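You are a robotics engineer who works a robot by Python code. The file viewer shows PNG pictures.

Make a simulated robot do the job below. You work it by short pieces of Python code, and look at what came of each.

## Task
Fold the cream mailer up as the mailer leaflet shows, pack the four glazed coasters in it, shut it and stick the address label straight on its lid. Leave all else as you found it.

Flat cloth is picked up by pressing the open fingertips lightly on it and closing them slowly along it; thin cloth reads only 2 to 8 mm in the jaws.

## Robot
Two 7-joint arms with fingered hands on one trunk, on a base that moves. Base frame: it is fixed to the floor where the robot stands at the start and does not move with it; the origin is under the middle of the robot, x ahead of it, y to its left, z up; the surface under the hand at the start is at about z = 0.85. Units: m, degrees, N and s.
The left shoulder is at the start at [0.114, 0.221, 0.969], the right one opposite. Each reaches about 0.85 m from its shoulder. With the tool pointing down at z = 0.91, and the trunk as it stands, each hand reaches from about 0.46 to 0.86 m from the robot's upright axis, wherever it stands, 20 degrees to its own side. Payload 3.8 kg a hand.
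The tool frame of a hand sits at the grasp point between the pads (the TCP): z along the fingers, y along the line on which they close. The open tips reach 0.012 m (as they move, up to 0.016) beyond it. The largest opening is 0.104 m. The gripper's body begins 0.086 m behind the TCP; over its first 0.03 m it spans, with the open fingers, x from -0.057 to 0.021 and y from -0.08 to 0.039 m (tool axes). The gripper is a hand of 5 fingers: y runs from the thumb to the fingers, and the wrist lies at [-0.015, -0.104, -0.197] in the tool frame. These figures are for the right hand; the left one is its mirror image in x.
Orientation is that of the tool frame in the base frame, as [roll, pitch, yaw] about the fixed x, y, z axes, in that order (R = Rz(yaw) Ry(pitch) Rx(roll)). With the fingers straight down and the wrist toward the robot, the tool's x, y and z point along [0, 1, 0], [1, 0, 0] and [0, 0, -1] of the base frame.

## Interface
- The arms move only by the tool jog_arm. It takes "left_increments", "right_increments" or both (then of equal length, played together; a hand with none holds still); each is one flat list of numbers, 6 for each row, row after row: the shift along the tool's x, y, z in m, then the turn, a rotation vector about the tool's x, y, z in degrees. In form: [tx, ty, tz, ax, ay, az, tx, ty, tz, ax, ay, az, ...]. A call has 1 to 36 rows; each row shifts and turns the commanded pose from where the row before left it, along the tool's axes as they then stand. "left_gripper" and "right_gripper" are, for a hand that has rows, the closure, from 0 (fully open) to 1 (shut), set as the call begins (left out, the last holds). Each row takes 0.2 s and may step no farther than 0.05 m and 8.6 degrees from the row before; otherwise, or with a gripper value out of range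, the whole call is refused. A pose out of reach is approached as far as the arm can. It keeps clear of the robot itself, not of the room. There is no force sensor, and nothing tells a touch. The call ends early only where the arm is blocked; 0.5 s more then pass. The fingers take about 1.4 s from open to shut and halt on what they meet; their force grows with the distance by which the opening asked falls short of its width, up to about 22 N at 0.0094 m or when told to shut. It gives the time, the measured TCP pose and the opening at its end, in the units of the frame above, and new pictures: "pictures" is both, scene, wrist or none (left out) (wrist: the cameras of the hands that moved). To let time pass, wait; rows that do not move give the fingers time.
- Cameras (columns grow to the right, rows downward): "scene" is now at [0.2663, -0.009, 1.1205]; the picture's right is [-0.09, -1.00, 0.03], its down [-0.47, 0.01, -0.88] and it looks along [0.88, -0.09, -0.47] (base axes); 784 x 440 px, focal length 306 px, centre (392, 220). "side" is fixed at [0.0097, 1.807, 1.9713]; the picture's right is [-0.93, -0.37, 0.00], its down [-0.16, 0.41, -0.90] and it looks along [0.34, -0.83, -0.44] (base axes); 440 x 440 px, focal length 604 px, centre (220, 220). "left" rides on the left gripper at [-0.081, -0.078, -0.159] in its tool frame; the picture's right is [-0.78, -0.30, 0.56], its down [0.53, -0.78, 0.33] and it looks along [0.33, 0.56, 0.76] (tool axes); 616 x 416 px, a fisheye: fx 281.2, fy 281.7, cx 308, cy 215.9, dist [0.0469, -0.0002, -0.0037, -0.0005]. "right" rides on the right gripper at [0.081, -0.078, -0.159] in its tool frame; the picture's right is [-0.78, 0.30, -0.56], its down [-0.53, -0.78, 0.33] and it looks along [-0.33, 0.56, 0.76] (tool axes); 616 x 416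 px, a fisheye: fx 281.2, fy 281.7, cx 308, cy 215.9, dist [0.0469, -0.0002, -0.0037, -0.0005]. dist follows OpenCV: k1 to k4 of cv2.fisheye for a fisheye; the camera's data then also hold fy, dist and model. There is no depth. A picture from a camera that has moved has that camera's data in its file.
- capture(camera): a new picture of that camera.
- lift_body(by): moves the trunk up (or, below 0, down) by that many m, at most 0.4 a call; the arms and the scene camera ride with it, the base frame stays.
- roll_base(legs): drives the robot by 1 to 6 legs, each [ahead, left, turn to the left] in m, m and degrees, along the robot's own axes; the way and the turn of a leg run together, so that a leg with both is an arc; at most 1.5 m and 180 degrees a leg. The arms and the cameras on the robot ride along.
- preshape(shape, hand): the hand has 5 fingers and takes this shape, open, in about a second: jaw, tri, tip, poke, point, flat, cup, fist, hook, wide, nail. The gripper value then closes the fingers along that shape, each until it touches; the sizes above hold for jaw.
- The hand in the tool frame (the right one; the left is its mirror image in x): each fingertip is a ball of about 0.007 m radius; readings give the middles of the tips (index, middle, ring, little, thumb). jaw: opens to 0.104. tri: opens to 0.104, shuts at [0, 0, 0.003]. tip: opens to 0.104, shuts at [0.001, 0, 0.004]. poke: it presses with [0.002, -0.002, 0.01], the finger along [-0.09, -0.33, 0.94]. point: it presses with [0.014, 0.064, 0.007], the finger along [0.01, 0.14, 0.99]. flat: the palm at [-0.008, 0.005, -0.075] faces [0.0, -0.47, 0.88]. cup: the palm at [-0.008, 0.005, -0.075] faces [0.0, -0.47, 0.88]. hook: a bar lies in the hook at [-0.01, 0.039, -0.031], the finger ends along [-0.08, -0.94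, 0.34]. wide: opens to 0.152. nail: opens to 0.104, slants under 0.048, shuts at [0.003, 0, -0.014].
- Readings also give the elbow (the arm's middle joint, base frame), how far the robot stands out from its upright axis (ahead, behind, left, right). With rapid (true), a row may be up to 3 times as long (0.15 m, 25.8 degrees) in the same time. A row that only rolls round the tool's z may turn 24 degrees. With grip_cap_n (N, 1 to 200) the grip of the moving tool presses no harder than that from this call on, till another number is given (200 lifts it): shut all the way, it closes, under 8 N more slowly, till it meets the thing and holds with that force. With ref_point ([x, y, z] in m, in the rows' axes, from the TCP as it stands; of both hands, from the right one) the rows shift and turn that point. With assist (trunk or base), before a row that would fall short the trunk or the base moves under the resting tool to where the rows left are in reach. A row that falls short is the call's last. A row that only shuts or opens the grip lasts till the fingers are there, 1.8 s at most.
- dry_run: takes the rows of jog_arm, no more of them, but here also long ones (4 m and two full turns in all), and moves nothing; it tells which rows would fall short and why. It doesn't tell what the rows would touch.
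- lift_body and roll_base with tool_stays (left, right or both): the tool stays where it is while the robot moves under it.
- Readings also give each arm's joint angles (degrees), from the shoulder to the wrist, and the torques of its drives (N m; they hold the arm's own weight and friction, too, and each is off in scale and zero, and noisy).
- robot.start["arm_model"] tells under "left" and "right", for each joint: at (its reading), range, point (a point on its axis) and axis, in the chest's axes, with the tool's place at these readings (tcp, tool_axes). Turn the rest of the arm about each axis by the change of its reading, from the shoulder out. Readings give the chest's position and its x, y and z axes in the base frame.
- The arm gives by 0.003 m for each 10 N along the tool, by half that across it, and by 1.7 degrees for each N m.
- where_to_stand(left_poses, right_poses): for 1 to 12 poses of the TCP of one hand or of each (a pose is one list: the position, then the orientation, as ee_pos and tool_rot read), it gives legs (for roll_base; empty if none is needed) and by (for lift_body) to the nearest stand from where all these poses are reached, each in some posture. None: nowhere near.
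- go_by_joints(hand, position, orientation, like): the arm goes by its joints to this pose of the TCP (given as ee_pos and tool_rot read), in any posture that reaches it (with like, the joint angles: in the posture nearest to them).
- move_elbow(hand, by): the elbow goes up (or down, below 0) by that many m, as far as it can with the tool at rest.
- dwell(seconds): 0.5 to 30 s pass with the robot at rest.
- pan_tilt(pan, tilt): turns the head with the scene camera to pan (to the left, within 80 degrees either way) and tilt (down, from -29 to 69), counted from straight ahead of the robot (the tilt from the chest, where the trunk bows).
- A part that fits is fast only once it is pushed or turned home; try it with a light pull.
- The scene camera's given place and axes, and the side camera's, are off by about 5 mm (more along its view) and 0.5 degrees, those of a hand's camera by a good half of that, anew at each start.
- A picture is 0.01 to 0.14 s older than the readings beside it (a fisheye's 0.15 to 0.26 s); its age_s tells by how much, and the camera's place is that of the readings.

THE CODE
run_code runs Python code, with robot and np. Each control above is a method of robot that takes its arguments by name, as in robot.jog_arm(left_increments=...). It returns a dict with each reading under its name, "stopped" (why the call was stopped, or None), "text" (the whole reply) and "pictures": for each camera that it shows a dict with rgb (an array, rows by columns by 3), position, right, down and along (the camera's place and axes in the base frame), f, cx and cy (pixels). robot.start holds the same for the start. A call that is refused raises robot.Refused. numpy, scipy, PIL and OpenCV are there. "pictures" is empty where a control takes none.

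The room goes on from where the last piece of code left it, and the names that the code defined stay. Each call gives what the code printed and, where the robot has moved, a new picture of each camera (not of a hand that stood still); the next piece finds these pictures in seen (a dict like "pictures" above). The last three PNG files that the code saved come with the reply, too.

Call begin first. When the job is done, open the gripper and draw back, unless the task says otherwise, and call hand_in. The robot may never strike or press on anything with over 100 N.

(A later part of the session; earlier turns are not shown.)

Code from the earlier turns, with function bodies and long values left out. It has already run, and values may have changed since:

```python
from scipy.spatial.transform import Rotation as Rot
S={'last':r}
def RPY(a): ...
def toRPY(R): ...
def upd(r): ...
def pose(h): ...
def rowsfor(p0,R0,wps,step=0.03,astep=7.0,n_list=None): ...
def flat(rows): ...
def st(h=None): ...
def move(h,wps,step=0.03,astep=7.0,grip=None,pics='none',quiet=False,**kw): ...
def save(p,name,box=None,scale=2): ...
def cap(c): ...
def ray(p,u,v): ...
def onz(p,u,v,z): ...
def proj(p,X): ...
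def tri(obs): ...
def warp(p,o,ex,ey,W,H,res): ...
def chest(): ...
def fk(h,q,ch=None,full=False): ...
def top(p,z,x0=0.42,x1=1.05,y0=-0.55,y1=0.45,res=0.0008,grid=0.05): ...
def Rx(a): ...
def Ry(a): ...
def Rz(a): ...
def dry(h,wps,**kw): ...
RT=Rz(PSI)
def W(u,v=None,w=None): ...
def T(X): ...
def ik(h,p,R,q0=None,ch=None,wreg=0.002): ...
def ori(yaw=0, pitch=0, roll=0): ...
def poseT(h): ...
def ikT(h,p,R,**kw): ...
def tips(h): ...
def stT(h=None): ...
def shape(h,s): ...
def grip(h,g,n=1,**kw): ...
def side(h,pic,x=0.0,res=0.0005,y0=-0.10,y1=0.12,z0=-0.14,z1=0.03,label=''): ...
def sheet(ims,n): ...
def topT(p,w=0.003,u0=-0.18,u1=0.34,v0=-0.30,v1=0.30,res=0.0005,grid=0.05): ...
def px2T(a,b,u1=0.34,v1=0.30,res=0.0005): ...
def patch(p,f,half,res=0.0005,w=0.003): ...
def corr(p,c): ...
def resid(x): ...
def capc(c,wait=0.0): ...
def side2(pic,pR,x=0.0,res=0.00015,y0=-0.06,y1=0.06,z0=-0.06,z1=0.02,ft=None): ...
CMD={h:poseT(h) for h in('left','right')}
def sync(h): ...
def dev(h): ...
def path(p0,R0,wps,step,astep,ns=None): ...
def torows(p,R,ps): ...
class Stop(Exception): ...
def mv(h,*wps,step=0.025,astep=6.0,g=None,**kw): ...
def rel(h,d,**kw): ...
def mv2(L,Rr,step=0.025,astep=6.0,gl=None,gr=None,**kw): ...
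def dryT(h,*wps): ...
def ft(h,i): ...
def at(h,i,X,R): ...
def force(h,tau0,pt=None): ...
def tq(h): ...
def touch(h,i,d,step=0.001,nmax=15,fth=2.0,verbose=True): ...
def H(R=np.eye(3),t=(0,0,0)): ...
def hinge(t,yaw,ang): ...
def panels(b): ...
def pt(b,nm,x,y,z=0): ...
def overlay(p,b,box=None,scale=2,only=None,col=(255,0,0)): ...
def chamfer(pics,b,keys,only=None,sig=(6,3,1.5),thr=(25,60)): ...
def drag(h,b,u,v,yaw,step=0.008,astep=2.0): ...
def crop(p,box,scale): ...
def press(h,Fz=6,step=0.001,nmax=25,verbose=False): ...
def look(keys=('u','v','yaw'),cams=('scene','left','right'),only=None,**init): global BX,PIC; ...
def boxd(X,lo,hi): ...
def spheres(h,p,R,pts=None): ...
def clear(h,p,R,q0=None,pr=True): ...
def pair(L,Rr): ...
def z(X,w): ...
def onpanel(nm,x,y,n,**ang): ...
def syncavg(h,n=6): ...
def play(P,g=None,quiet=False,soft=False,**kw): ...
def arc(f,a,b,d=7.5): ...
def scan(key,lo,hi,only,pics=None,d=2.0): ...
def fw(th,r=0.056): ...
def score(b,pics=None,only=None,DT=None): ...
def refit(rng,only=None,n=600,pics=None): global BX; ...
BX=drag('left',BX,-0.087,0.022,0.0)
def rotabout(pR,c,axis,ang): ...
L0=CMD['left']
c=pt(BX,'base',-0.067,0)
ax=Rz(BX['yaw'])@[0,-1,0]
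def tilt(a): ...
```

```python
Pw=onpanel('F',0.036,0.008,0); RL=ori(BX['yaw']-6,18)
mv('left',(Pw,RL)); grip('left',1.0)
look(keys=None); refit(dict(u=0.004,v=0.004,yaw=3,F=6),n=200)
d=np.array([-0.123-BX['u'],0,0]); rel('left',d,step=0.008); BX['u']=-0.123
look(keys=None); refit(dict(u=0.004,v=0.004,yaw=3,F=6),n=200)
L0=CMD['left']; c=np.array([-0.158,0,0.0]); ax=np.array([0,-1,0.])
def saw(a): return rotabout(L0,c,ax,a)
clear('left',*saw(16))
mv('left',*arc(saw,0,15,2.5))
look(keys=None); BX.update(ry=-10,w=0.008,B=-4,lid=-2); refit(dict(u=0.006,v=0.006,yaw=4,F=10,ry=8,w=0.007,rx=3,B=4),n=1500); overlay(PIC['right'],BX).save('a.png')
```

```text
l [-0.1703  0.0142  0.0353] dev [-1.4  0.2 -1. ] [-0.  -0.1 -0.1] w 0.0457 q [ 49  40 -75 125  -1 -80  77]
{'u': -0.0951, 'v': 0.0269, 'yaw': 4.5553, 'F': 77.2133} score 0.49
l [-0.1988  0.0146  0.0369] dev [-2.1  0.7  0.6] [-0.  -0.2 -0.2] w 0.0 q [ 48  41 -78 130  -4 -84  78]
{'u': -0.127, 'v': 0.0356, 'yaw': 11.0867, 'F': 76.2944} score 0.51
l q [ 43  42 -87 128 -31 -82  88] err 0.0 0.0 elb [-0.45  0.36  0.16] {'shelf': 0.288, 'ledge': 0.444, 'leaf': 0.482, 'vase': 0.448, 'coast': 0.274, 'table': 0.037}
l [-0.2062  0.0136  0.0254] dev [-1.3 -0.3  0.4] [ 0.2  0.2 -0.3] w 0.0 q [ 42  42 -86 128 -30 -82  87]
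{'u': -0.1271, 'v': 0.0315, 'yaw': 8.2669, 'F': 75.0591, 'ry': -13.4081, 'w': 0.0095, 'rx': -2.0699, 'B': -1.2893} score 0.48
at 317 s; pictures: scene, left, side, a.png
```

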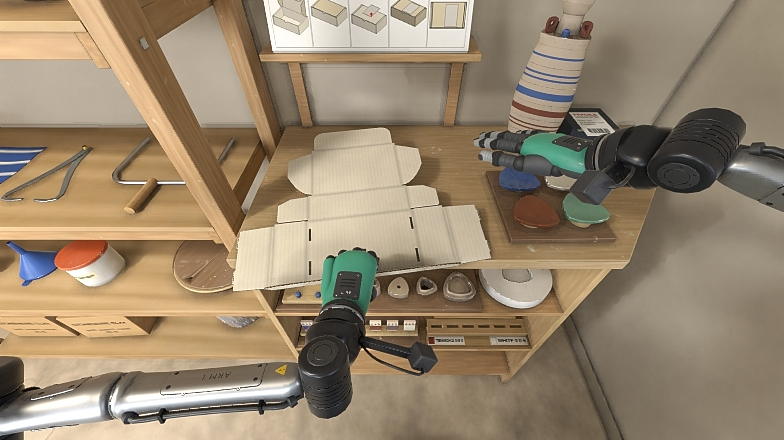

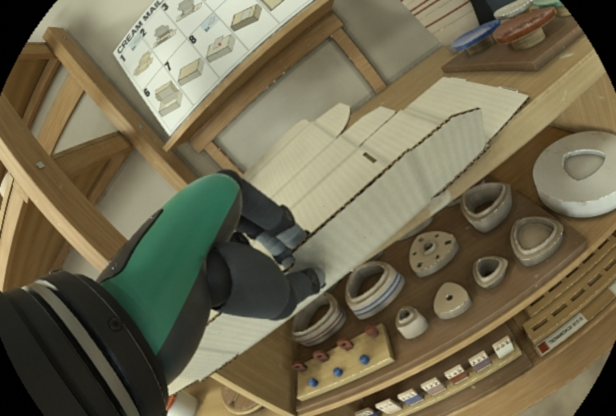

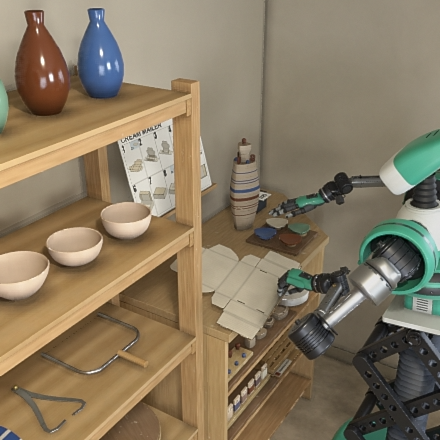

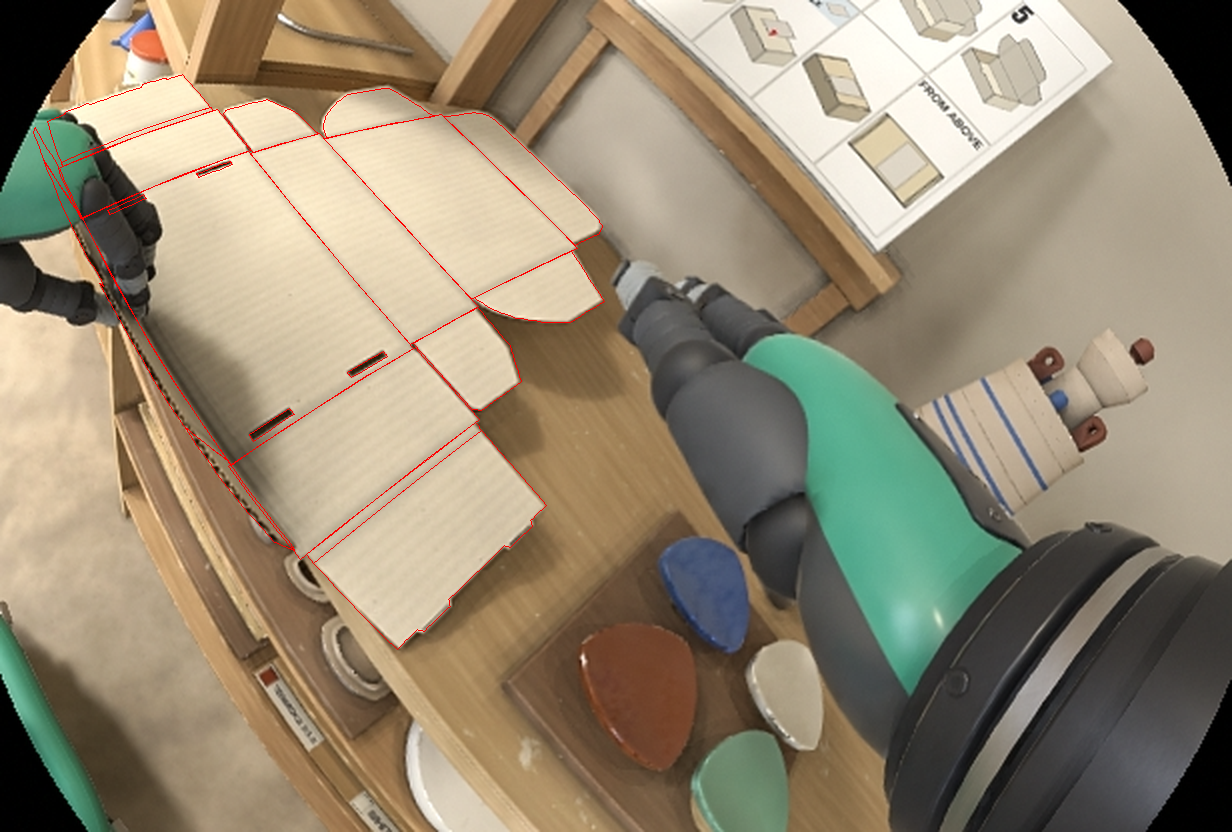

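```python
print(onpanel('dR',0.054,0.085,0),onpanel('eBR',0.0625,0.046,0))
Bf=dict(BX,ry=0,rx=0,w=0.0015,B=0,lid=0)
X=pt(Bf,'dR',0.030,0.085); print(X)
RF=ori(68,12)
tg=at('right',1,z(X,0.016),RF); back=-(Rz(68)@[1,0,0])*0.06
clear('right',*tg); clear('right',tg[0]+back+[0,0,0.03],RF); clear('right',tg[0]+[0.035,0,0.0],RF)
print(tg[0]+np.array(S['right_fingertips'])@RF.T)
```

```text
[ 0.10170611 -0.0884764   0.05852296] [ 0.00465691 -0.1190475   0.04059674]
[ 0.10399847 -0.06376148  0.0015    ]
r q [ 74   9 -64  11 116 -59 -88] err 9.1 2.7 elb [-0.31 -0.27  0.26] {'shelf': 0.373, 'ledge': 0.165, 'leaf': 0.211, 'vase': 0.052, 'coast': 0.025, 'table': 0.007}
r q [ 68  18 -38  26  90 -69 -81] err 0.0 0.0 elb [-0.33 -0.32  0.24] {'shelf': 0.428, 'ledge': 0.164, 'leaf': 0.209, 'vase': 0.057, 'coast': 0.034, 'table': 0.037}
r q [ 74   8 -66  11 118 -54 -88] err 26.2 7.3 elb [-0.31 -0.26  0.26] {'shelf': 0.373, 'ledge': 0.138, 'leaf': 0.182, 'vase': 0.022, 'coast': 0.025, 'table': 0.007}
[[ 0.07948611 -0.06543646  0.01985214]
 [ 0.10399847 -0.06376148  0.016     ]
 [ 0.1201573  -0.0816944   0.01620606]
 [ 0.13319286 -0.11269661  0.02698041]
 [ 0.03738773 -0.09542243  0.03389981]]
at 317 s; pictures: none, as the robot has not moved
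```

```python
def tryshift(du,dv,poses,dz=0):
    c_,Rc=chest(); ch=(c_+RT@[du,dv,dz],Rc); out=[]
    for h,(p,R) in poses:
        q,e,ea,pts=ik(h,W(p),RT@R,ch=ch); out.append(f"{h[0]} {np.round(q).astype(int)} e{e*1000:.0f}")
    print(du,dv,' | '.join(out))
RF=ori(62,12); tg=at('right',1,z(X,0.016),RF)
for du,dv in[(0.05,0),(0.05,0.05),(0.07,0.05),(0.07,0.09),(0.09,0.09)]:
    tryshift(du,dv,[('left',CMD['left']),('right',tg),('right',(tg[0]+[0.035,0,0],RF)),('right',(tg[0]+[-0.15,0,0.14],RF))])
```

```text
0.05 0 l [ 38  43 -90 134 -36 -88  87] e0 | r [ 54  27 -48  58  90 -54 -58] e0 | r [ 61  18 -43  39  89 -57 -68] e0 | r [ 53  60 -51 114  88 -51 -21] e0
0.05 0.05 l [ 39  31 -90 128 -36 -92  84] e0 | r [ 53  30 -44  55  92 -58 -64] e0 | r [ 61  20 -40  35  91 -61 -74] e0 | r [ 48  66 -46 112  97 -52 -31] e0
0.07 0.05 l [ 37  31 -92 129 -39 -94  84] e0 | r [ 50  35 -45  64  93 -56 -60] e0 | r [ 56  26 -43  48  92 -59 -67] e0 | r [ 46  70 -46 116  97 -49 -30] e0
0.07 0.09 l [ 37  23 -92 124 -39 -97  82] e0 | r [ 50  36 -42  61  95 -59 -65] e0 | r [ 57  28 -40  44  93 -62 -73] e0 | r [ 42  75 -43 114 106 -49 -39] e0
0.09 0.09 l [ 36  22 -94 125 -41 -99  82] e0 | r [ 46  41 -42  68  96 -57 -63] e0 | r [ 52  33 -41  54  95 -60 -68] e0 | r [ 43  80 -45 118 109 -45 -39] e0
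at 317 s; pictures: none, as the robot has not moved
```

```python
before=CMD['left']
r=upd(robot.roll_base(legs=[[0.06,0.04,0]],tool_stays='left')); print(r['stopped'],T([*S['robot x, y, heading'][:2],0.85]),S['robot x, y, heading']); print(dev('left')); stT()
sync('left'); syncavg('right',4)
look(keys=None); refit(dict(u=0.004,v=0.004,yaw=2,F=4,ry=4,w=0.003,rx=2,B=2),n=400); overlay(PIC['right'],BX).save('a.png')
```

```text
None [-0.5704419   0.00861967  0.        ] [0.0801, 0.2025, -10.2]
(array([-3.5,  0.4,  0.8]), array([ 0.1,  0.2, -0. ]))
left T [-0.2083  0.0143  0.0258] rpy [147.2  -1.   86.5] w 0.0 jaw q [38.5, 33.7, -91.7, 130.1, -37.2, -92.8, 85.0] elb [-0.392  0.367  0.131]
right T [-0.0729 -0.1827  0.1496] rpy [164.9   0.  119.9] w 0.0 flat q [52.8, 74.9, -51.5, 124.4, 62.0, -44.1, 23.3] elb [-0.445 -0.485  0.296]
sync right [ 0.  -0.3 -0.5] [0.2 0.4 0.3]
{'u': -0.1285, 'v': 0.0323, 'yaw': 8.8476, 'F': 76.168, 'ry': -13.1085, 'w': 0.0058, 'rx': -1.9121, 'B': -1.5823} score 0.49
at 323 s; pictures: scene, right, side, a.png
```

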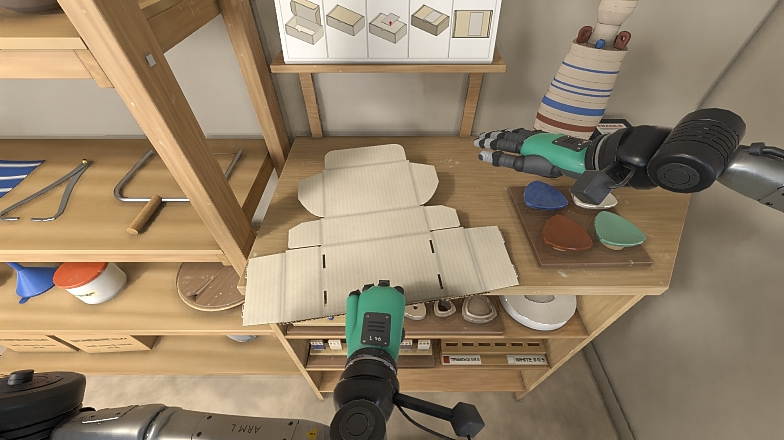

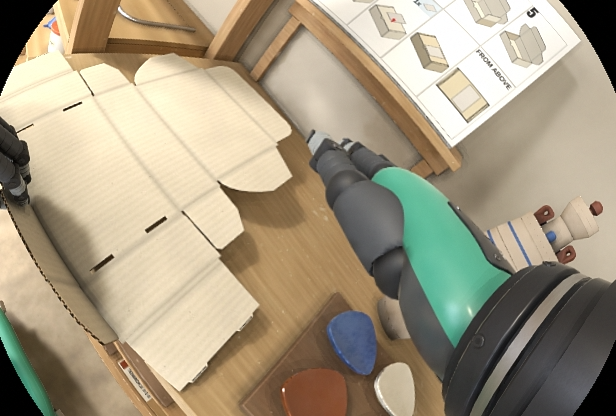

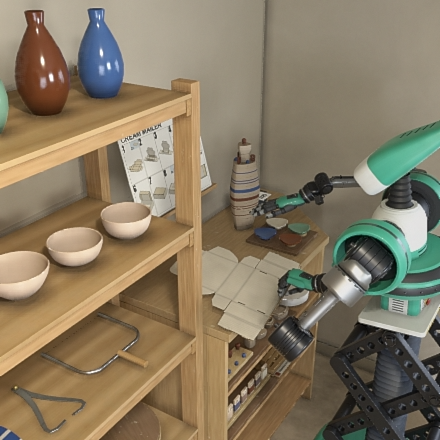

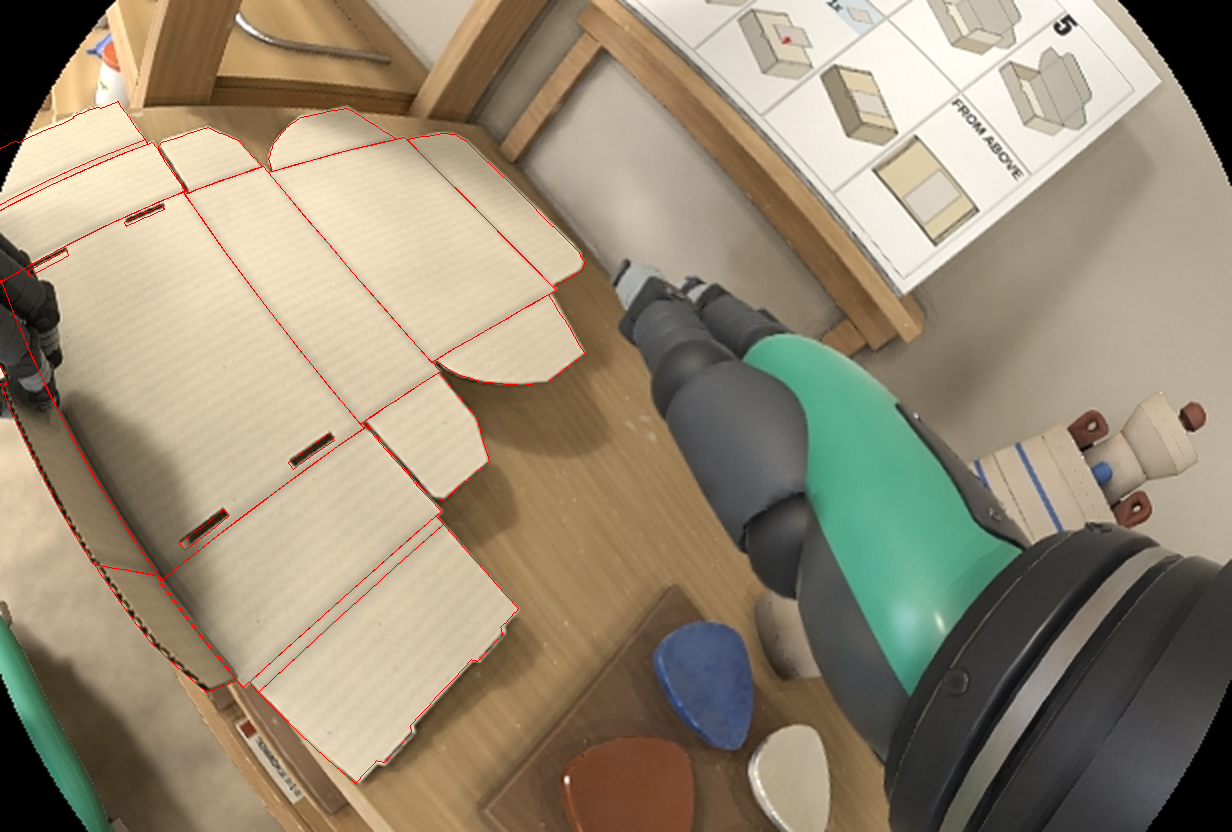

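```python
Bf=dict(BX,ry=0,rx=0,w=0.0015,B=0,lid=0)
X=pt(Bf,'dR',0.026,0.096); print(X)
RF=ori(73,12)
tg=at('right',1,z(X,0.017),RF); back=-(Rz(73)@[1,0,0])*0.055
clear('right',*tg); clear('right',tg[0]+back+[0,0,0.0],RF); clear('right',tg[0]+[0.03,0,0.0],RF)
print(tg[0]+np.array(S['right_fingertips'])@RF.T)
mv('right',(tg[0]+back+[-0.02,0,0.11],RF),(tg[0]+back+[0,0,0.008],RF))
look(keys=None); overlay(PIC['right'],BX).save('a.png')
```

```text
[ 0.11380595 -0.05497013  0.0015    ]
r q [ 66  15 -37  22  90 -70 -88] err 0.0 0.0 elb [-0.27 -0.27  0.23] {'shelf': 0.364, 'ledge': 0.143, 'leaf': 0.185, 'vase': 0.027, 'coast': 0.028, 'table': 0.008}
r q [ 62  23 -37  30  93 -73 -87] err 0.0 0.0 elb [-0.29 -0.31  0.22] {'shelf': 0.417, 'ledge': 0.162, 'leaf': 0.209, 'vase': 0.022, 'coast': 0.006, 'table': 0.008}
r q [ 74  12 -65  11 118 -65 -94] err 11.9 3.6 elb [-0.26 -0.24  0.26] {'shelf': 0.364, 'ledge': 0.116, 'leaf': 0.16, 'vase': 0.003, 'coast': 0.028, 'table': 0.008}
[[ 0.08953286 -0.05877513  0.02085214]
 [ 0.11380595 -0.05497013  0.017     ]
 [ 0.13181886 -0.07061519  0.02076661]
 [ 0.14715423 -0.1011746   0.02798041]
 [ 0.05020812 -0.09231612  0.03489981]]
r [ 0.0592 -0.1993 -0.0139] dev [0.1 0.7 1.3] [ 0.   0.1 -0. ] w 0.0 q [ 64  27 -50  35 104 -70 -85]
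at 326 s; pictures: scene, right, side, a.png
```

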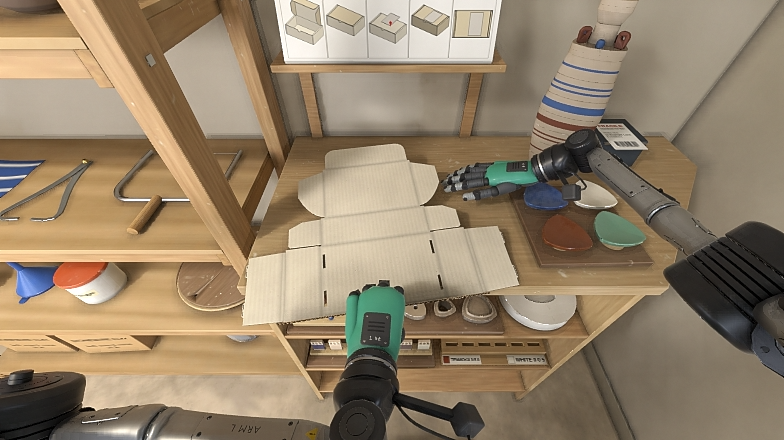

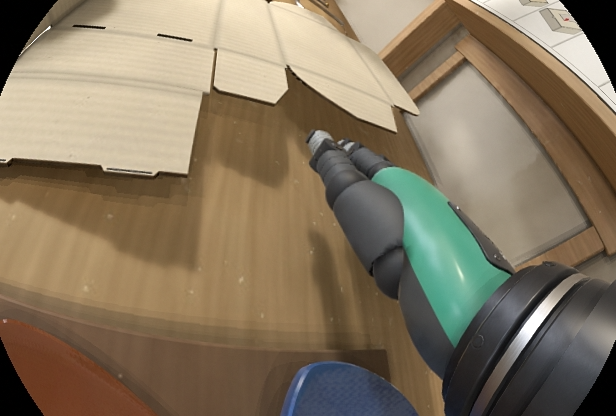

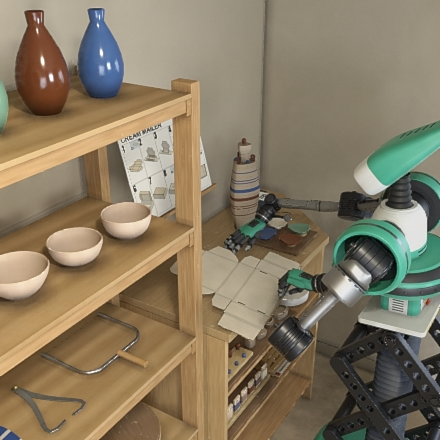

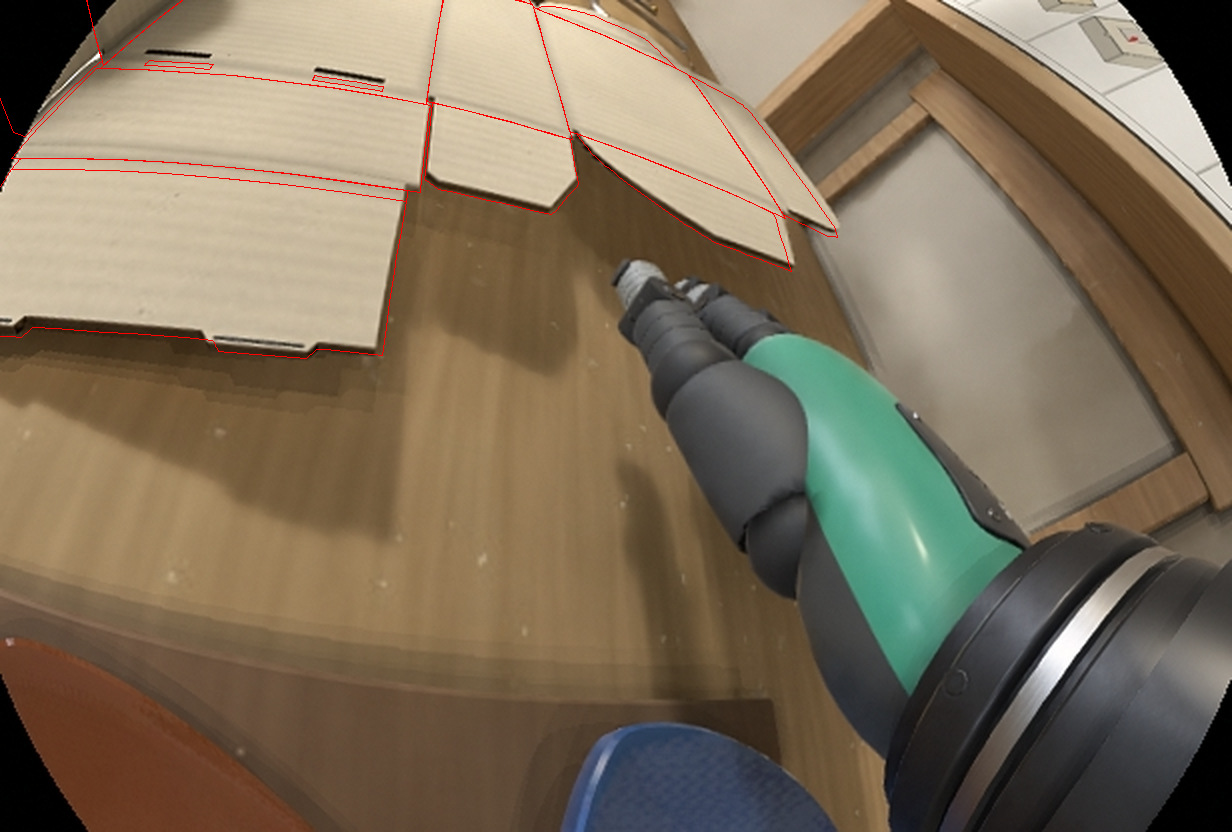

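```python
mv('right',(tg[0]+back*0.5+[0,0,0.004],RF),tg,step=0.012)
L1=CMD['left']
def saw(a): return rotabout(L1,c,ax,a)
mv('left',*arc(saw,0,-10,2.5))
grip('left',0.5,n=3)
look(keys=None); BX.update(ry=-5,w=0.004,B=0,lid=0); refit(dict(u=0.006,v=0.006,yaw=4,F=6,ry=5,w=0.004,rx=3),n=800); overlay(PIC['right'],BX).save('a.png'); overlay(PIC['scene'],BX,(200,110,580,380),4).save('b.png')
```

```text
r [ 0.0731 -0.1477 -0.0233] dev [-2.1 -0.3 -0.1] [ 0.   0.1 -0.1] w 0.0 q [ 67  18 -50  26 102 -68 -86]
l [-0.201   0.0142  0.0331] dev [ 2.1 -0.1 -1. ] [-0.3 -0.2  0.1] w 0.0 q [ 40  33 -84 133 -22 -94  80]
{'u': -0.1274, 'v': 0.0314, 'yaw': 8.9259, 'F': 78.5781, 'ry': -10.8287, 'w': 0.0084, 'rx': -2.9475} score 0.39
at 332 s; pictures: scene, right, left, side, a.png, b.png
```

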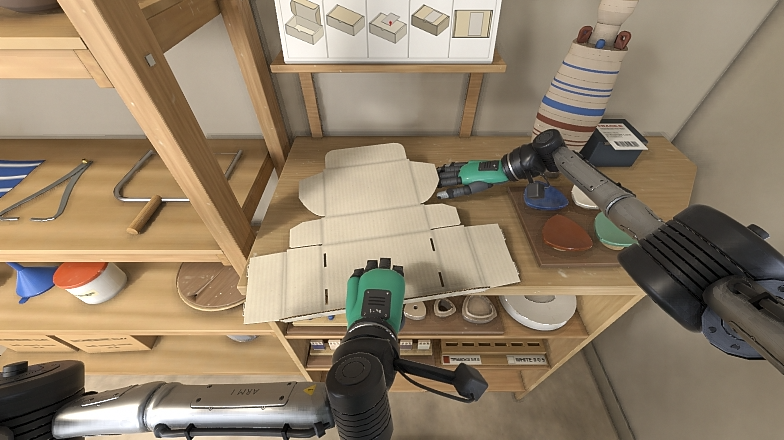

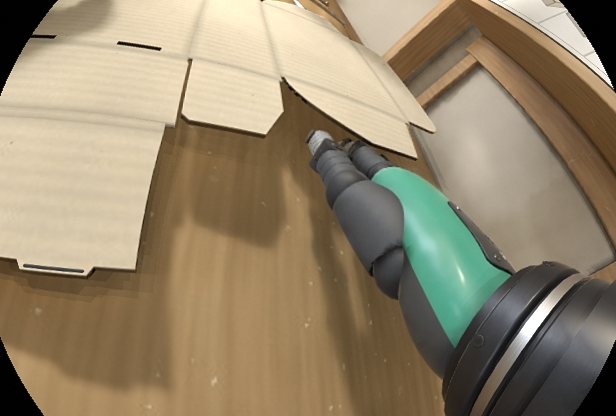

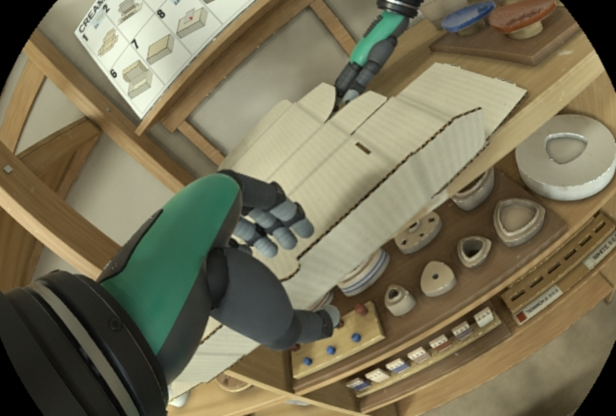

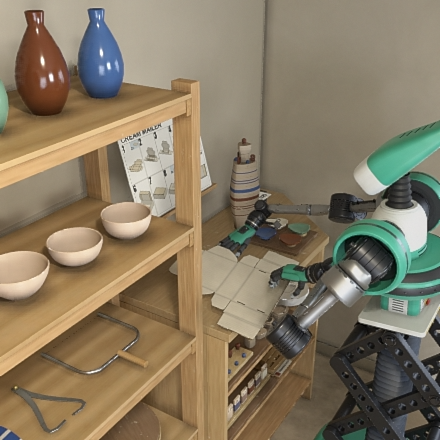

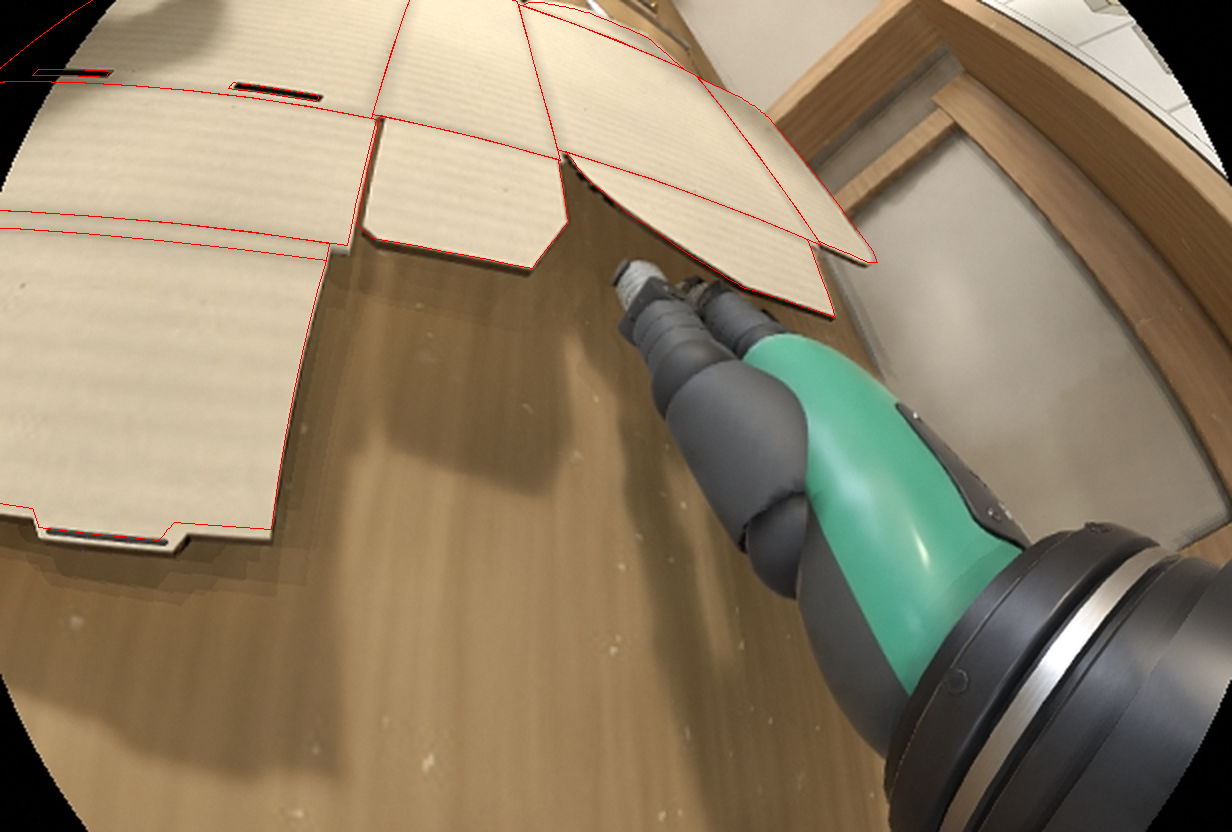

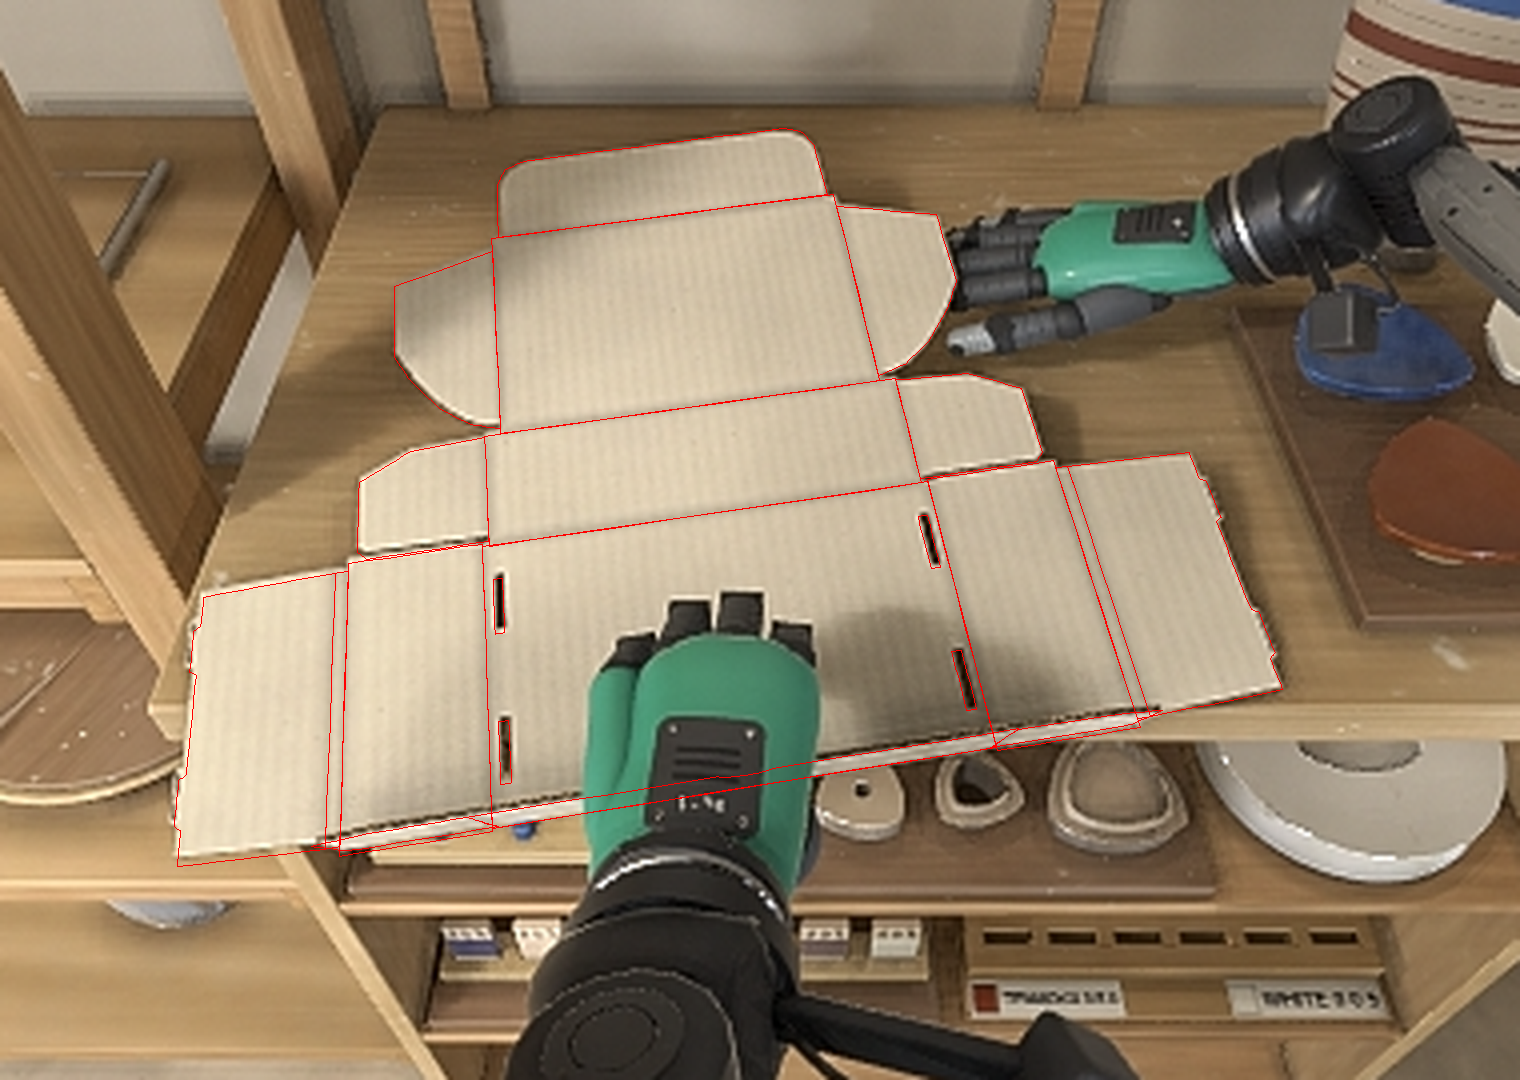

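```python
Bf=dict(BX,ry=0,rx=0,w=0.0015,B=0,lid=0)
RL=ori(BX['yaw']-8,-3)
Pb=pt(Bf,'base',0.002,-0.035)
p0=CMD['left'][0]
clear('left',z(Pb,0.09),RL); clear('left',z(Pb,0.003),RL); clear('left',p0+[-0.005,0,0.055],CMD['left'][1])
mv('left',(p0+[-0.005,0,0.055],None),(z(Pb,0.09),RL))
grip('left',0.72)
tR=tq('right')
mv('left',(z(Pb,0.04),RL),(z(Pb,0.02),RL),step=0.01); tL=tq('left')
mv('left',(z(Pb,0.004),RL),step=0.003); print(force('left',tL),S['left_fingertips'],force('right',tR))
look(keys=None); BX.update(ry=0,rx=0,w=0.0015,B=10,lid=5,dR=5); refit(dict(u=0.005,v=0.005,yaw=3,F=4,B=8,lid=6),n=800); overlay(PIC['right'],BX).save('a.png')
```

```text
l q [  51   17  -58  113   19 -104   63] err 0.0 0.0 elb [-0.32  0.29  0.16] {'shelf': 0.195, 'ledge': 0.304, 'leaf': 0.333, 'vase': 0.363, 'coast': 0.247, 'table': 0.075}
l q [ 46  20 -65 108  14 -92  67] err 0.0 0.0 elb [-0.34  0.31  0.14] {'shelf': 0.216, 'ledge': 0.319, 'leaf': 0.357, 'vase': 0.363, 'coast': 0.203, 'table': -0.009}
l q [  43   31  -79  139  -16 -102   74] err 0.0 0.0 elb [-0.37  0.36  0.14] {'shelf': 0.243, 'ledge': 0.4, 'leaf': 0.433, 'vase': 0.431, 'coast': 0.271, 'table': 0.091}
l [-0.1208 -0.0033  0.09  ] dev [-0.8 -0.5 -0. ] [ 0.1 -0.2  0.2] w 0.0517 q [  50   16  -58  113   18 -105   63]
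l [-0.1172 -0.004   0.0184] dev [ 2.8 -1.2 -1.6] [ 0.  -0.2  0.2] w 0.0306 q [ 45  19 -62 109  14 -95  65]
l [-0.116  -0.0036  0.0141] dev [ 4.  -0.7 10.1] [-0.6 -1.7  0.3] w 0.0306 q [ 44  20 -63 109  12 -93  66]
[ 4.3 -2.  17.9] [[-0.0063, 0.0199, 0.0036], [0.0109, 0.0213, 0.0033], [0.0272, 0.0222, 0.0005], [0.043, 0.0238, -0.0113], [-0.0009, -0.0219, 0.0026]] [-0.1 -0.3  0.3]
{'u': -0.1293, 'v': 0.0257, 'yaw': 9.6075, 'F': 72.4086, 'B': 12.6417, 'lid': -13.2698} score 0.28
at 339 s; pictures: scene, left, side, a.png
```

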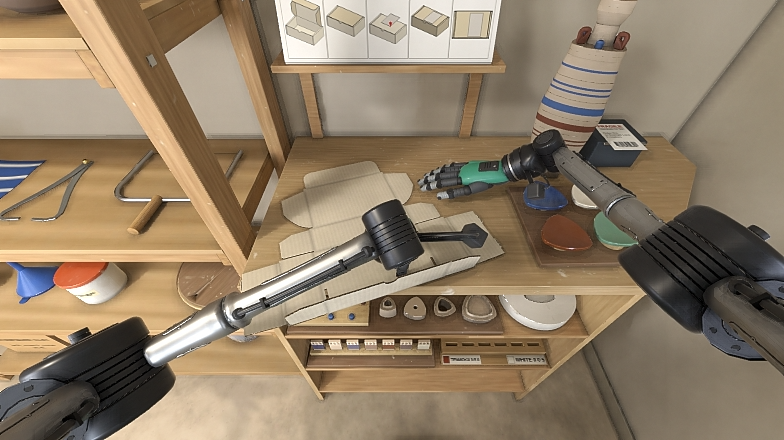

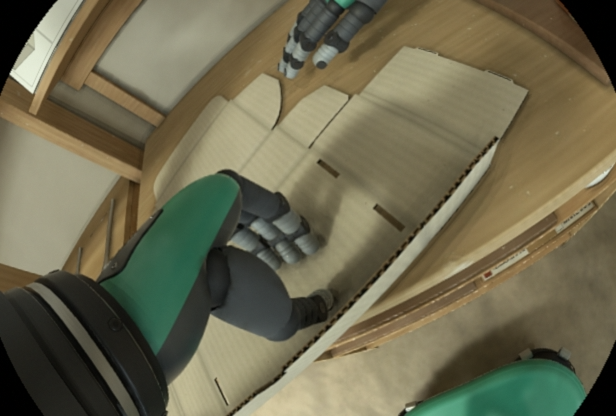

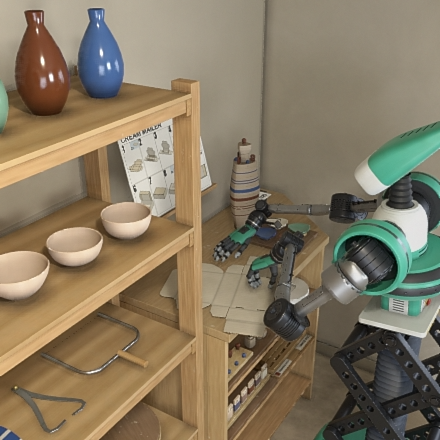

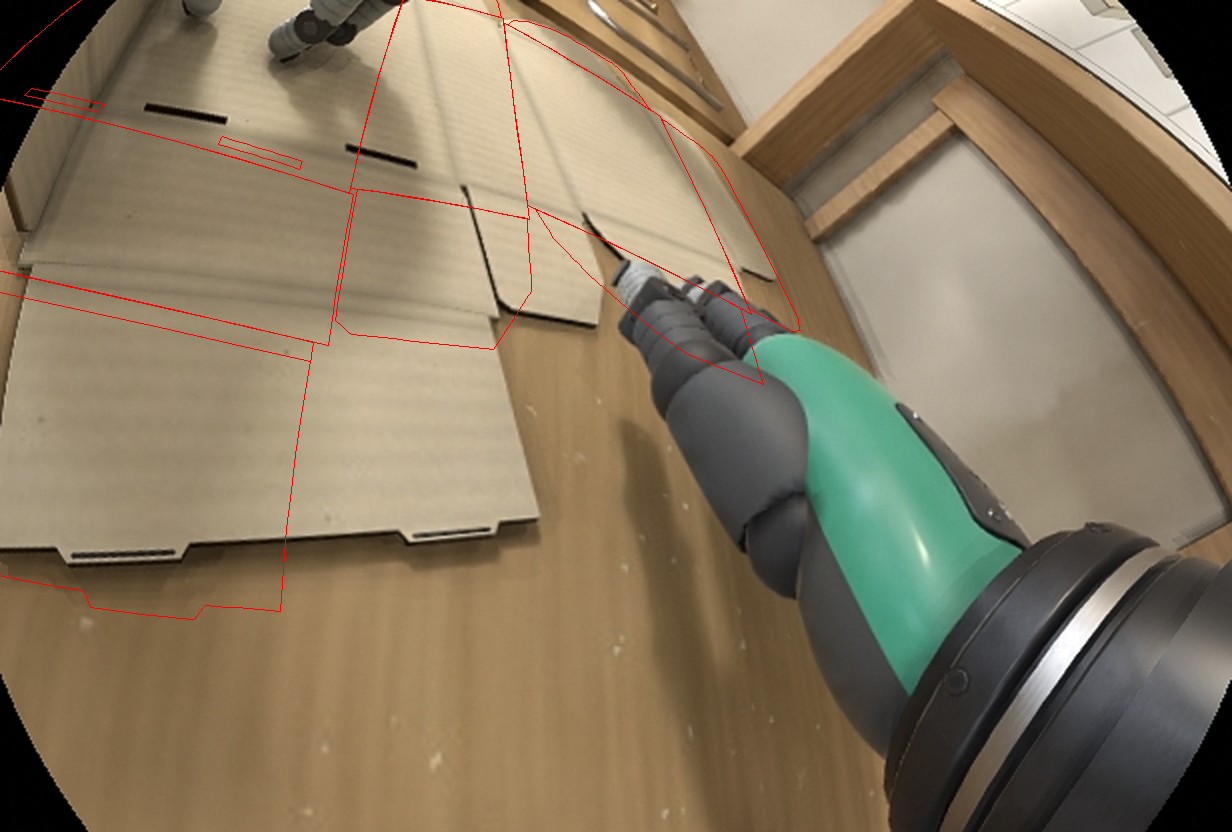

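```python
BX.update(u=-0.125,v=0.035,yaw=21,B=0,lid=0,dR=0,F=76); refit(dict(u=0.015,v=0.015,yaw=5,F=5),n=1500)
mv('right',(CMD['right'][0]+[-0.01,-0.01,0.05],None),([-0.02,-0.19,0.12],ori(30,5)))
shape('right','nail'); grip('right',0.7)
look(keys=None); refit(dict(u=0.003,v=0.003,yaw=2,F=5),n=200); overlay(PIC['scene'],BX,(200,110,580,380),4).save('a.png')
```

```text
{'u': -0.1096, 'v': 0.0412, 'yaw': 19.9055, 'F': 78.7359} score 0.43
r [-0.0214 -0.1894  0.122 ] dev [-1.4  0.6  2. ] [-0.  -0.1  0. ] w 0.0 q [ 64  61 -60 106  68 -55  13]
{'u': -0.1091, 'v': 0.0403, 'yaw': 19.74, 'F': 80.0661} score 0.48
at 346 s; pictures: scene, right, side, a.png
```

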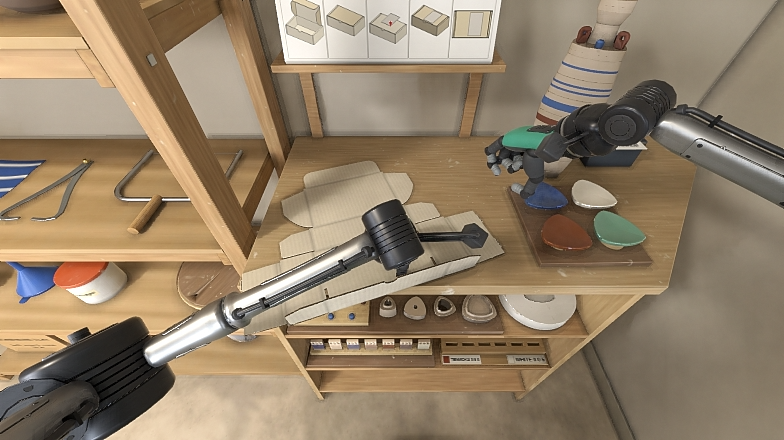

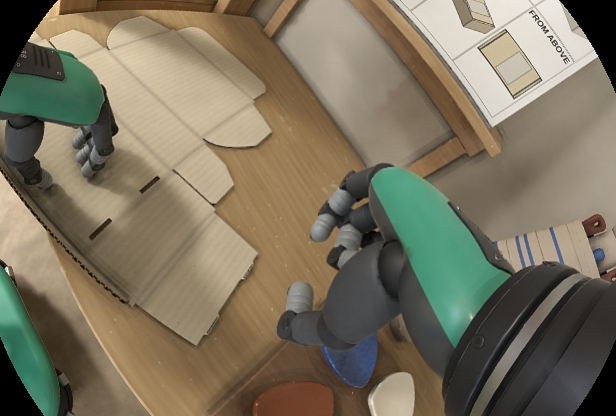

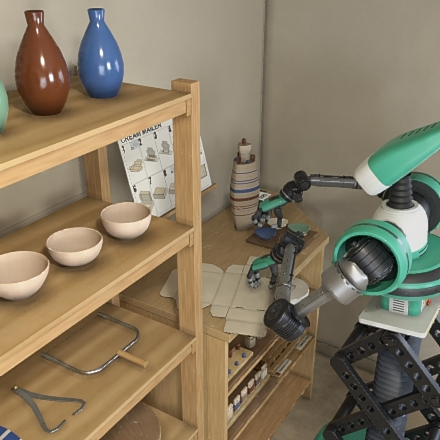

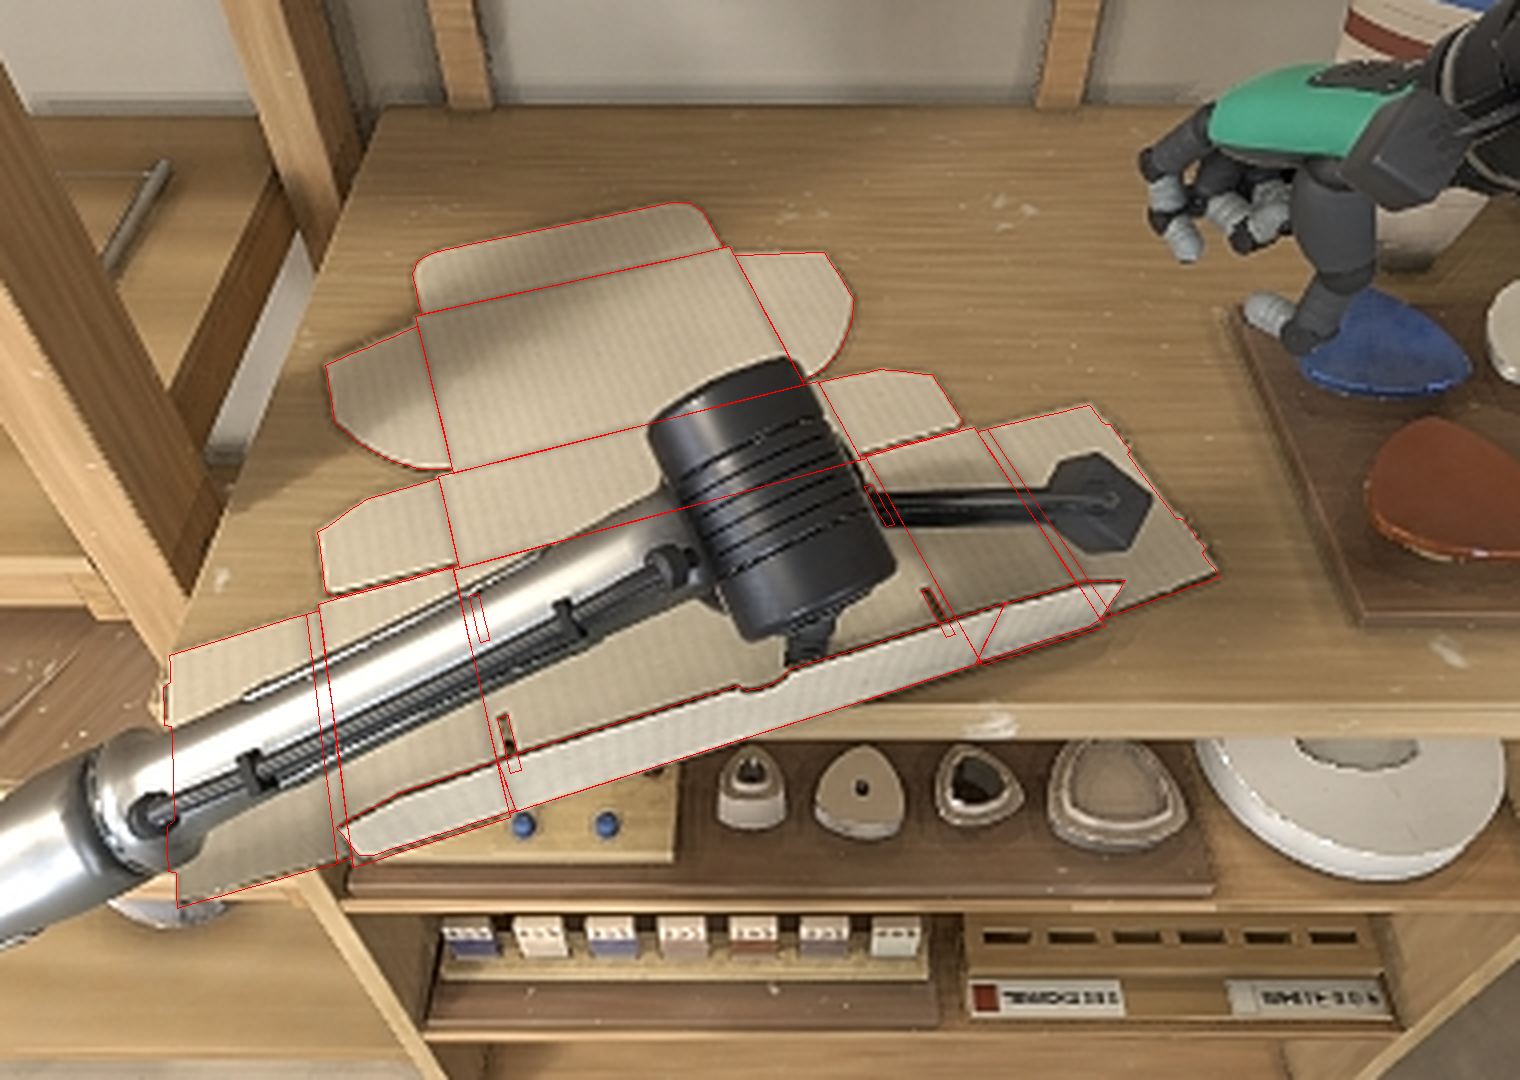

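```python
mv('left',(z(CMD['left'][0],0.025),None),step=0.008); mv('left',(z(CMD['left'][0],0.095),None),([-0.13,0.13,0.11],ori(-45,0)))
ER=pt(BX,'iR',0.018,0.064); print(ER)
RRn=ori(15,-5); b=ER+Rz(20)@[0.012,0,0]
clear('right',*at('right',0,z(b,0.0078),RRn))
mv('right',at('right',0,z(b,0.06),RRn),at('right',0,z(b,0.014),RRn)); mv('right',at('right',0,z(b,0.0078),RRn),step=0.002)
RRn=ori(8,-5)
mv('right',at('right',0,[-0.025,-0.155,0.0078],RRn),step=0.006)
look(keys=None); BX.update(u=-0.125,v=0.04,yaw=10); refit(dict(u=0.012,v=0.012,yaw=4),n=800); overlay(PIC['scene'],BX,(200,110,580,380),4).save('a.png')
```

```text
l [-0.1197 -0.002   0.0249] dev [ 0.3  0.8 -0.1] [ 0. -0. -0.] w 0.0307 q [ 45  19 -62 110  14 -96  64]
l [-0.1311  0.1294  0.1093] dev [-1.1 -0.6 -0.7] [-0.3  0.1 -0.2] w 0.0308 q [ 41  52 -38 124  62 -73   8]
[ 0.01733852 -0.1225659   0.0015    ]
r q [ 61  40 -68  89  47 -61  35] err 0.0 0.0 elb [-0.32 -0.38  0.22] {'shelf': 0.357, 'ledge': 0.2, 'leaf': 0.242, 'vase': 0.158, 'coast': 0.087, 'table': -0.001}
r [ 0.0032 -0.1271  0.0019] dev [-2.5 -0.4 -0.5] [-0.   0.1  0.4] w 0.0318 q [ 62  41 -69  90  48 -61  35]
r [ 0.0053 -0.127  -0.0018] dev [-0.4 -0.2  2. ] [-0.   0.1  0.4] w 0.0318 q [ 62  40 -69  89  48 -61  35]
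r [-0.049  -0.1618 -0.0036] dev [-0.2 -1.4  0.2] [-0.   0.1  0.2] w 0.0315 q [ 56  51 -67 105  42 -64  47]
{'u': -0.1298, 'v': 0.0449, 'yaw': 9.8931} score 0.36
at 356 s; pictures: scene, right, left, side, a.png
```

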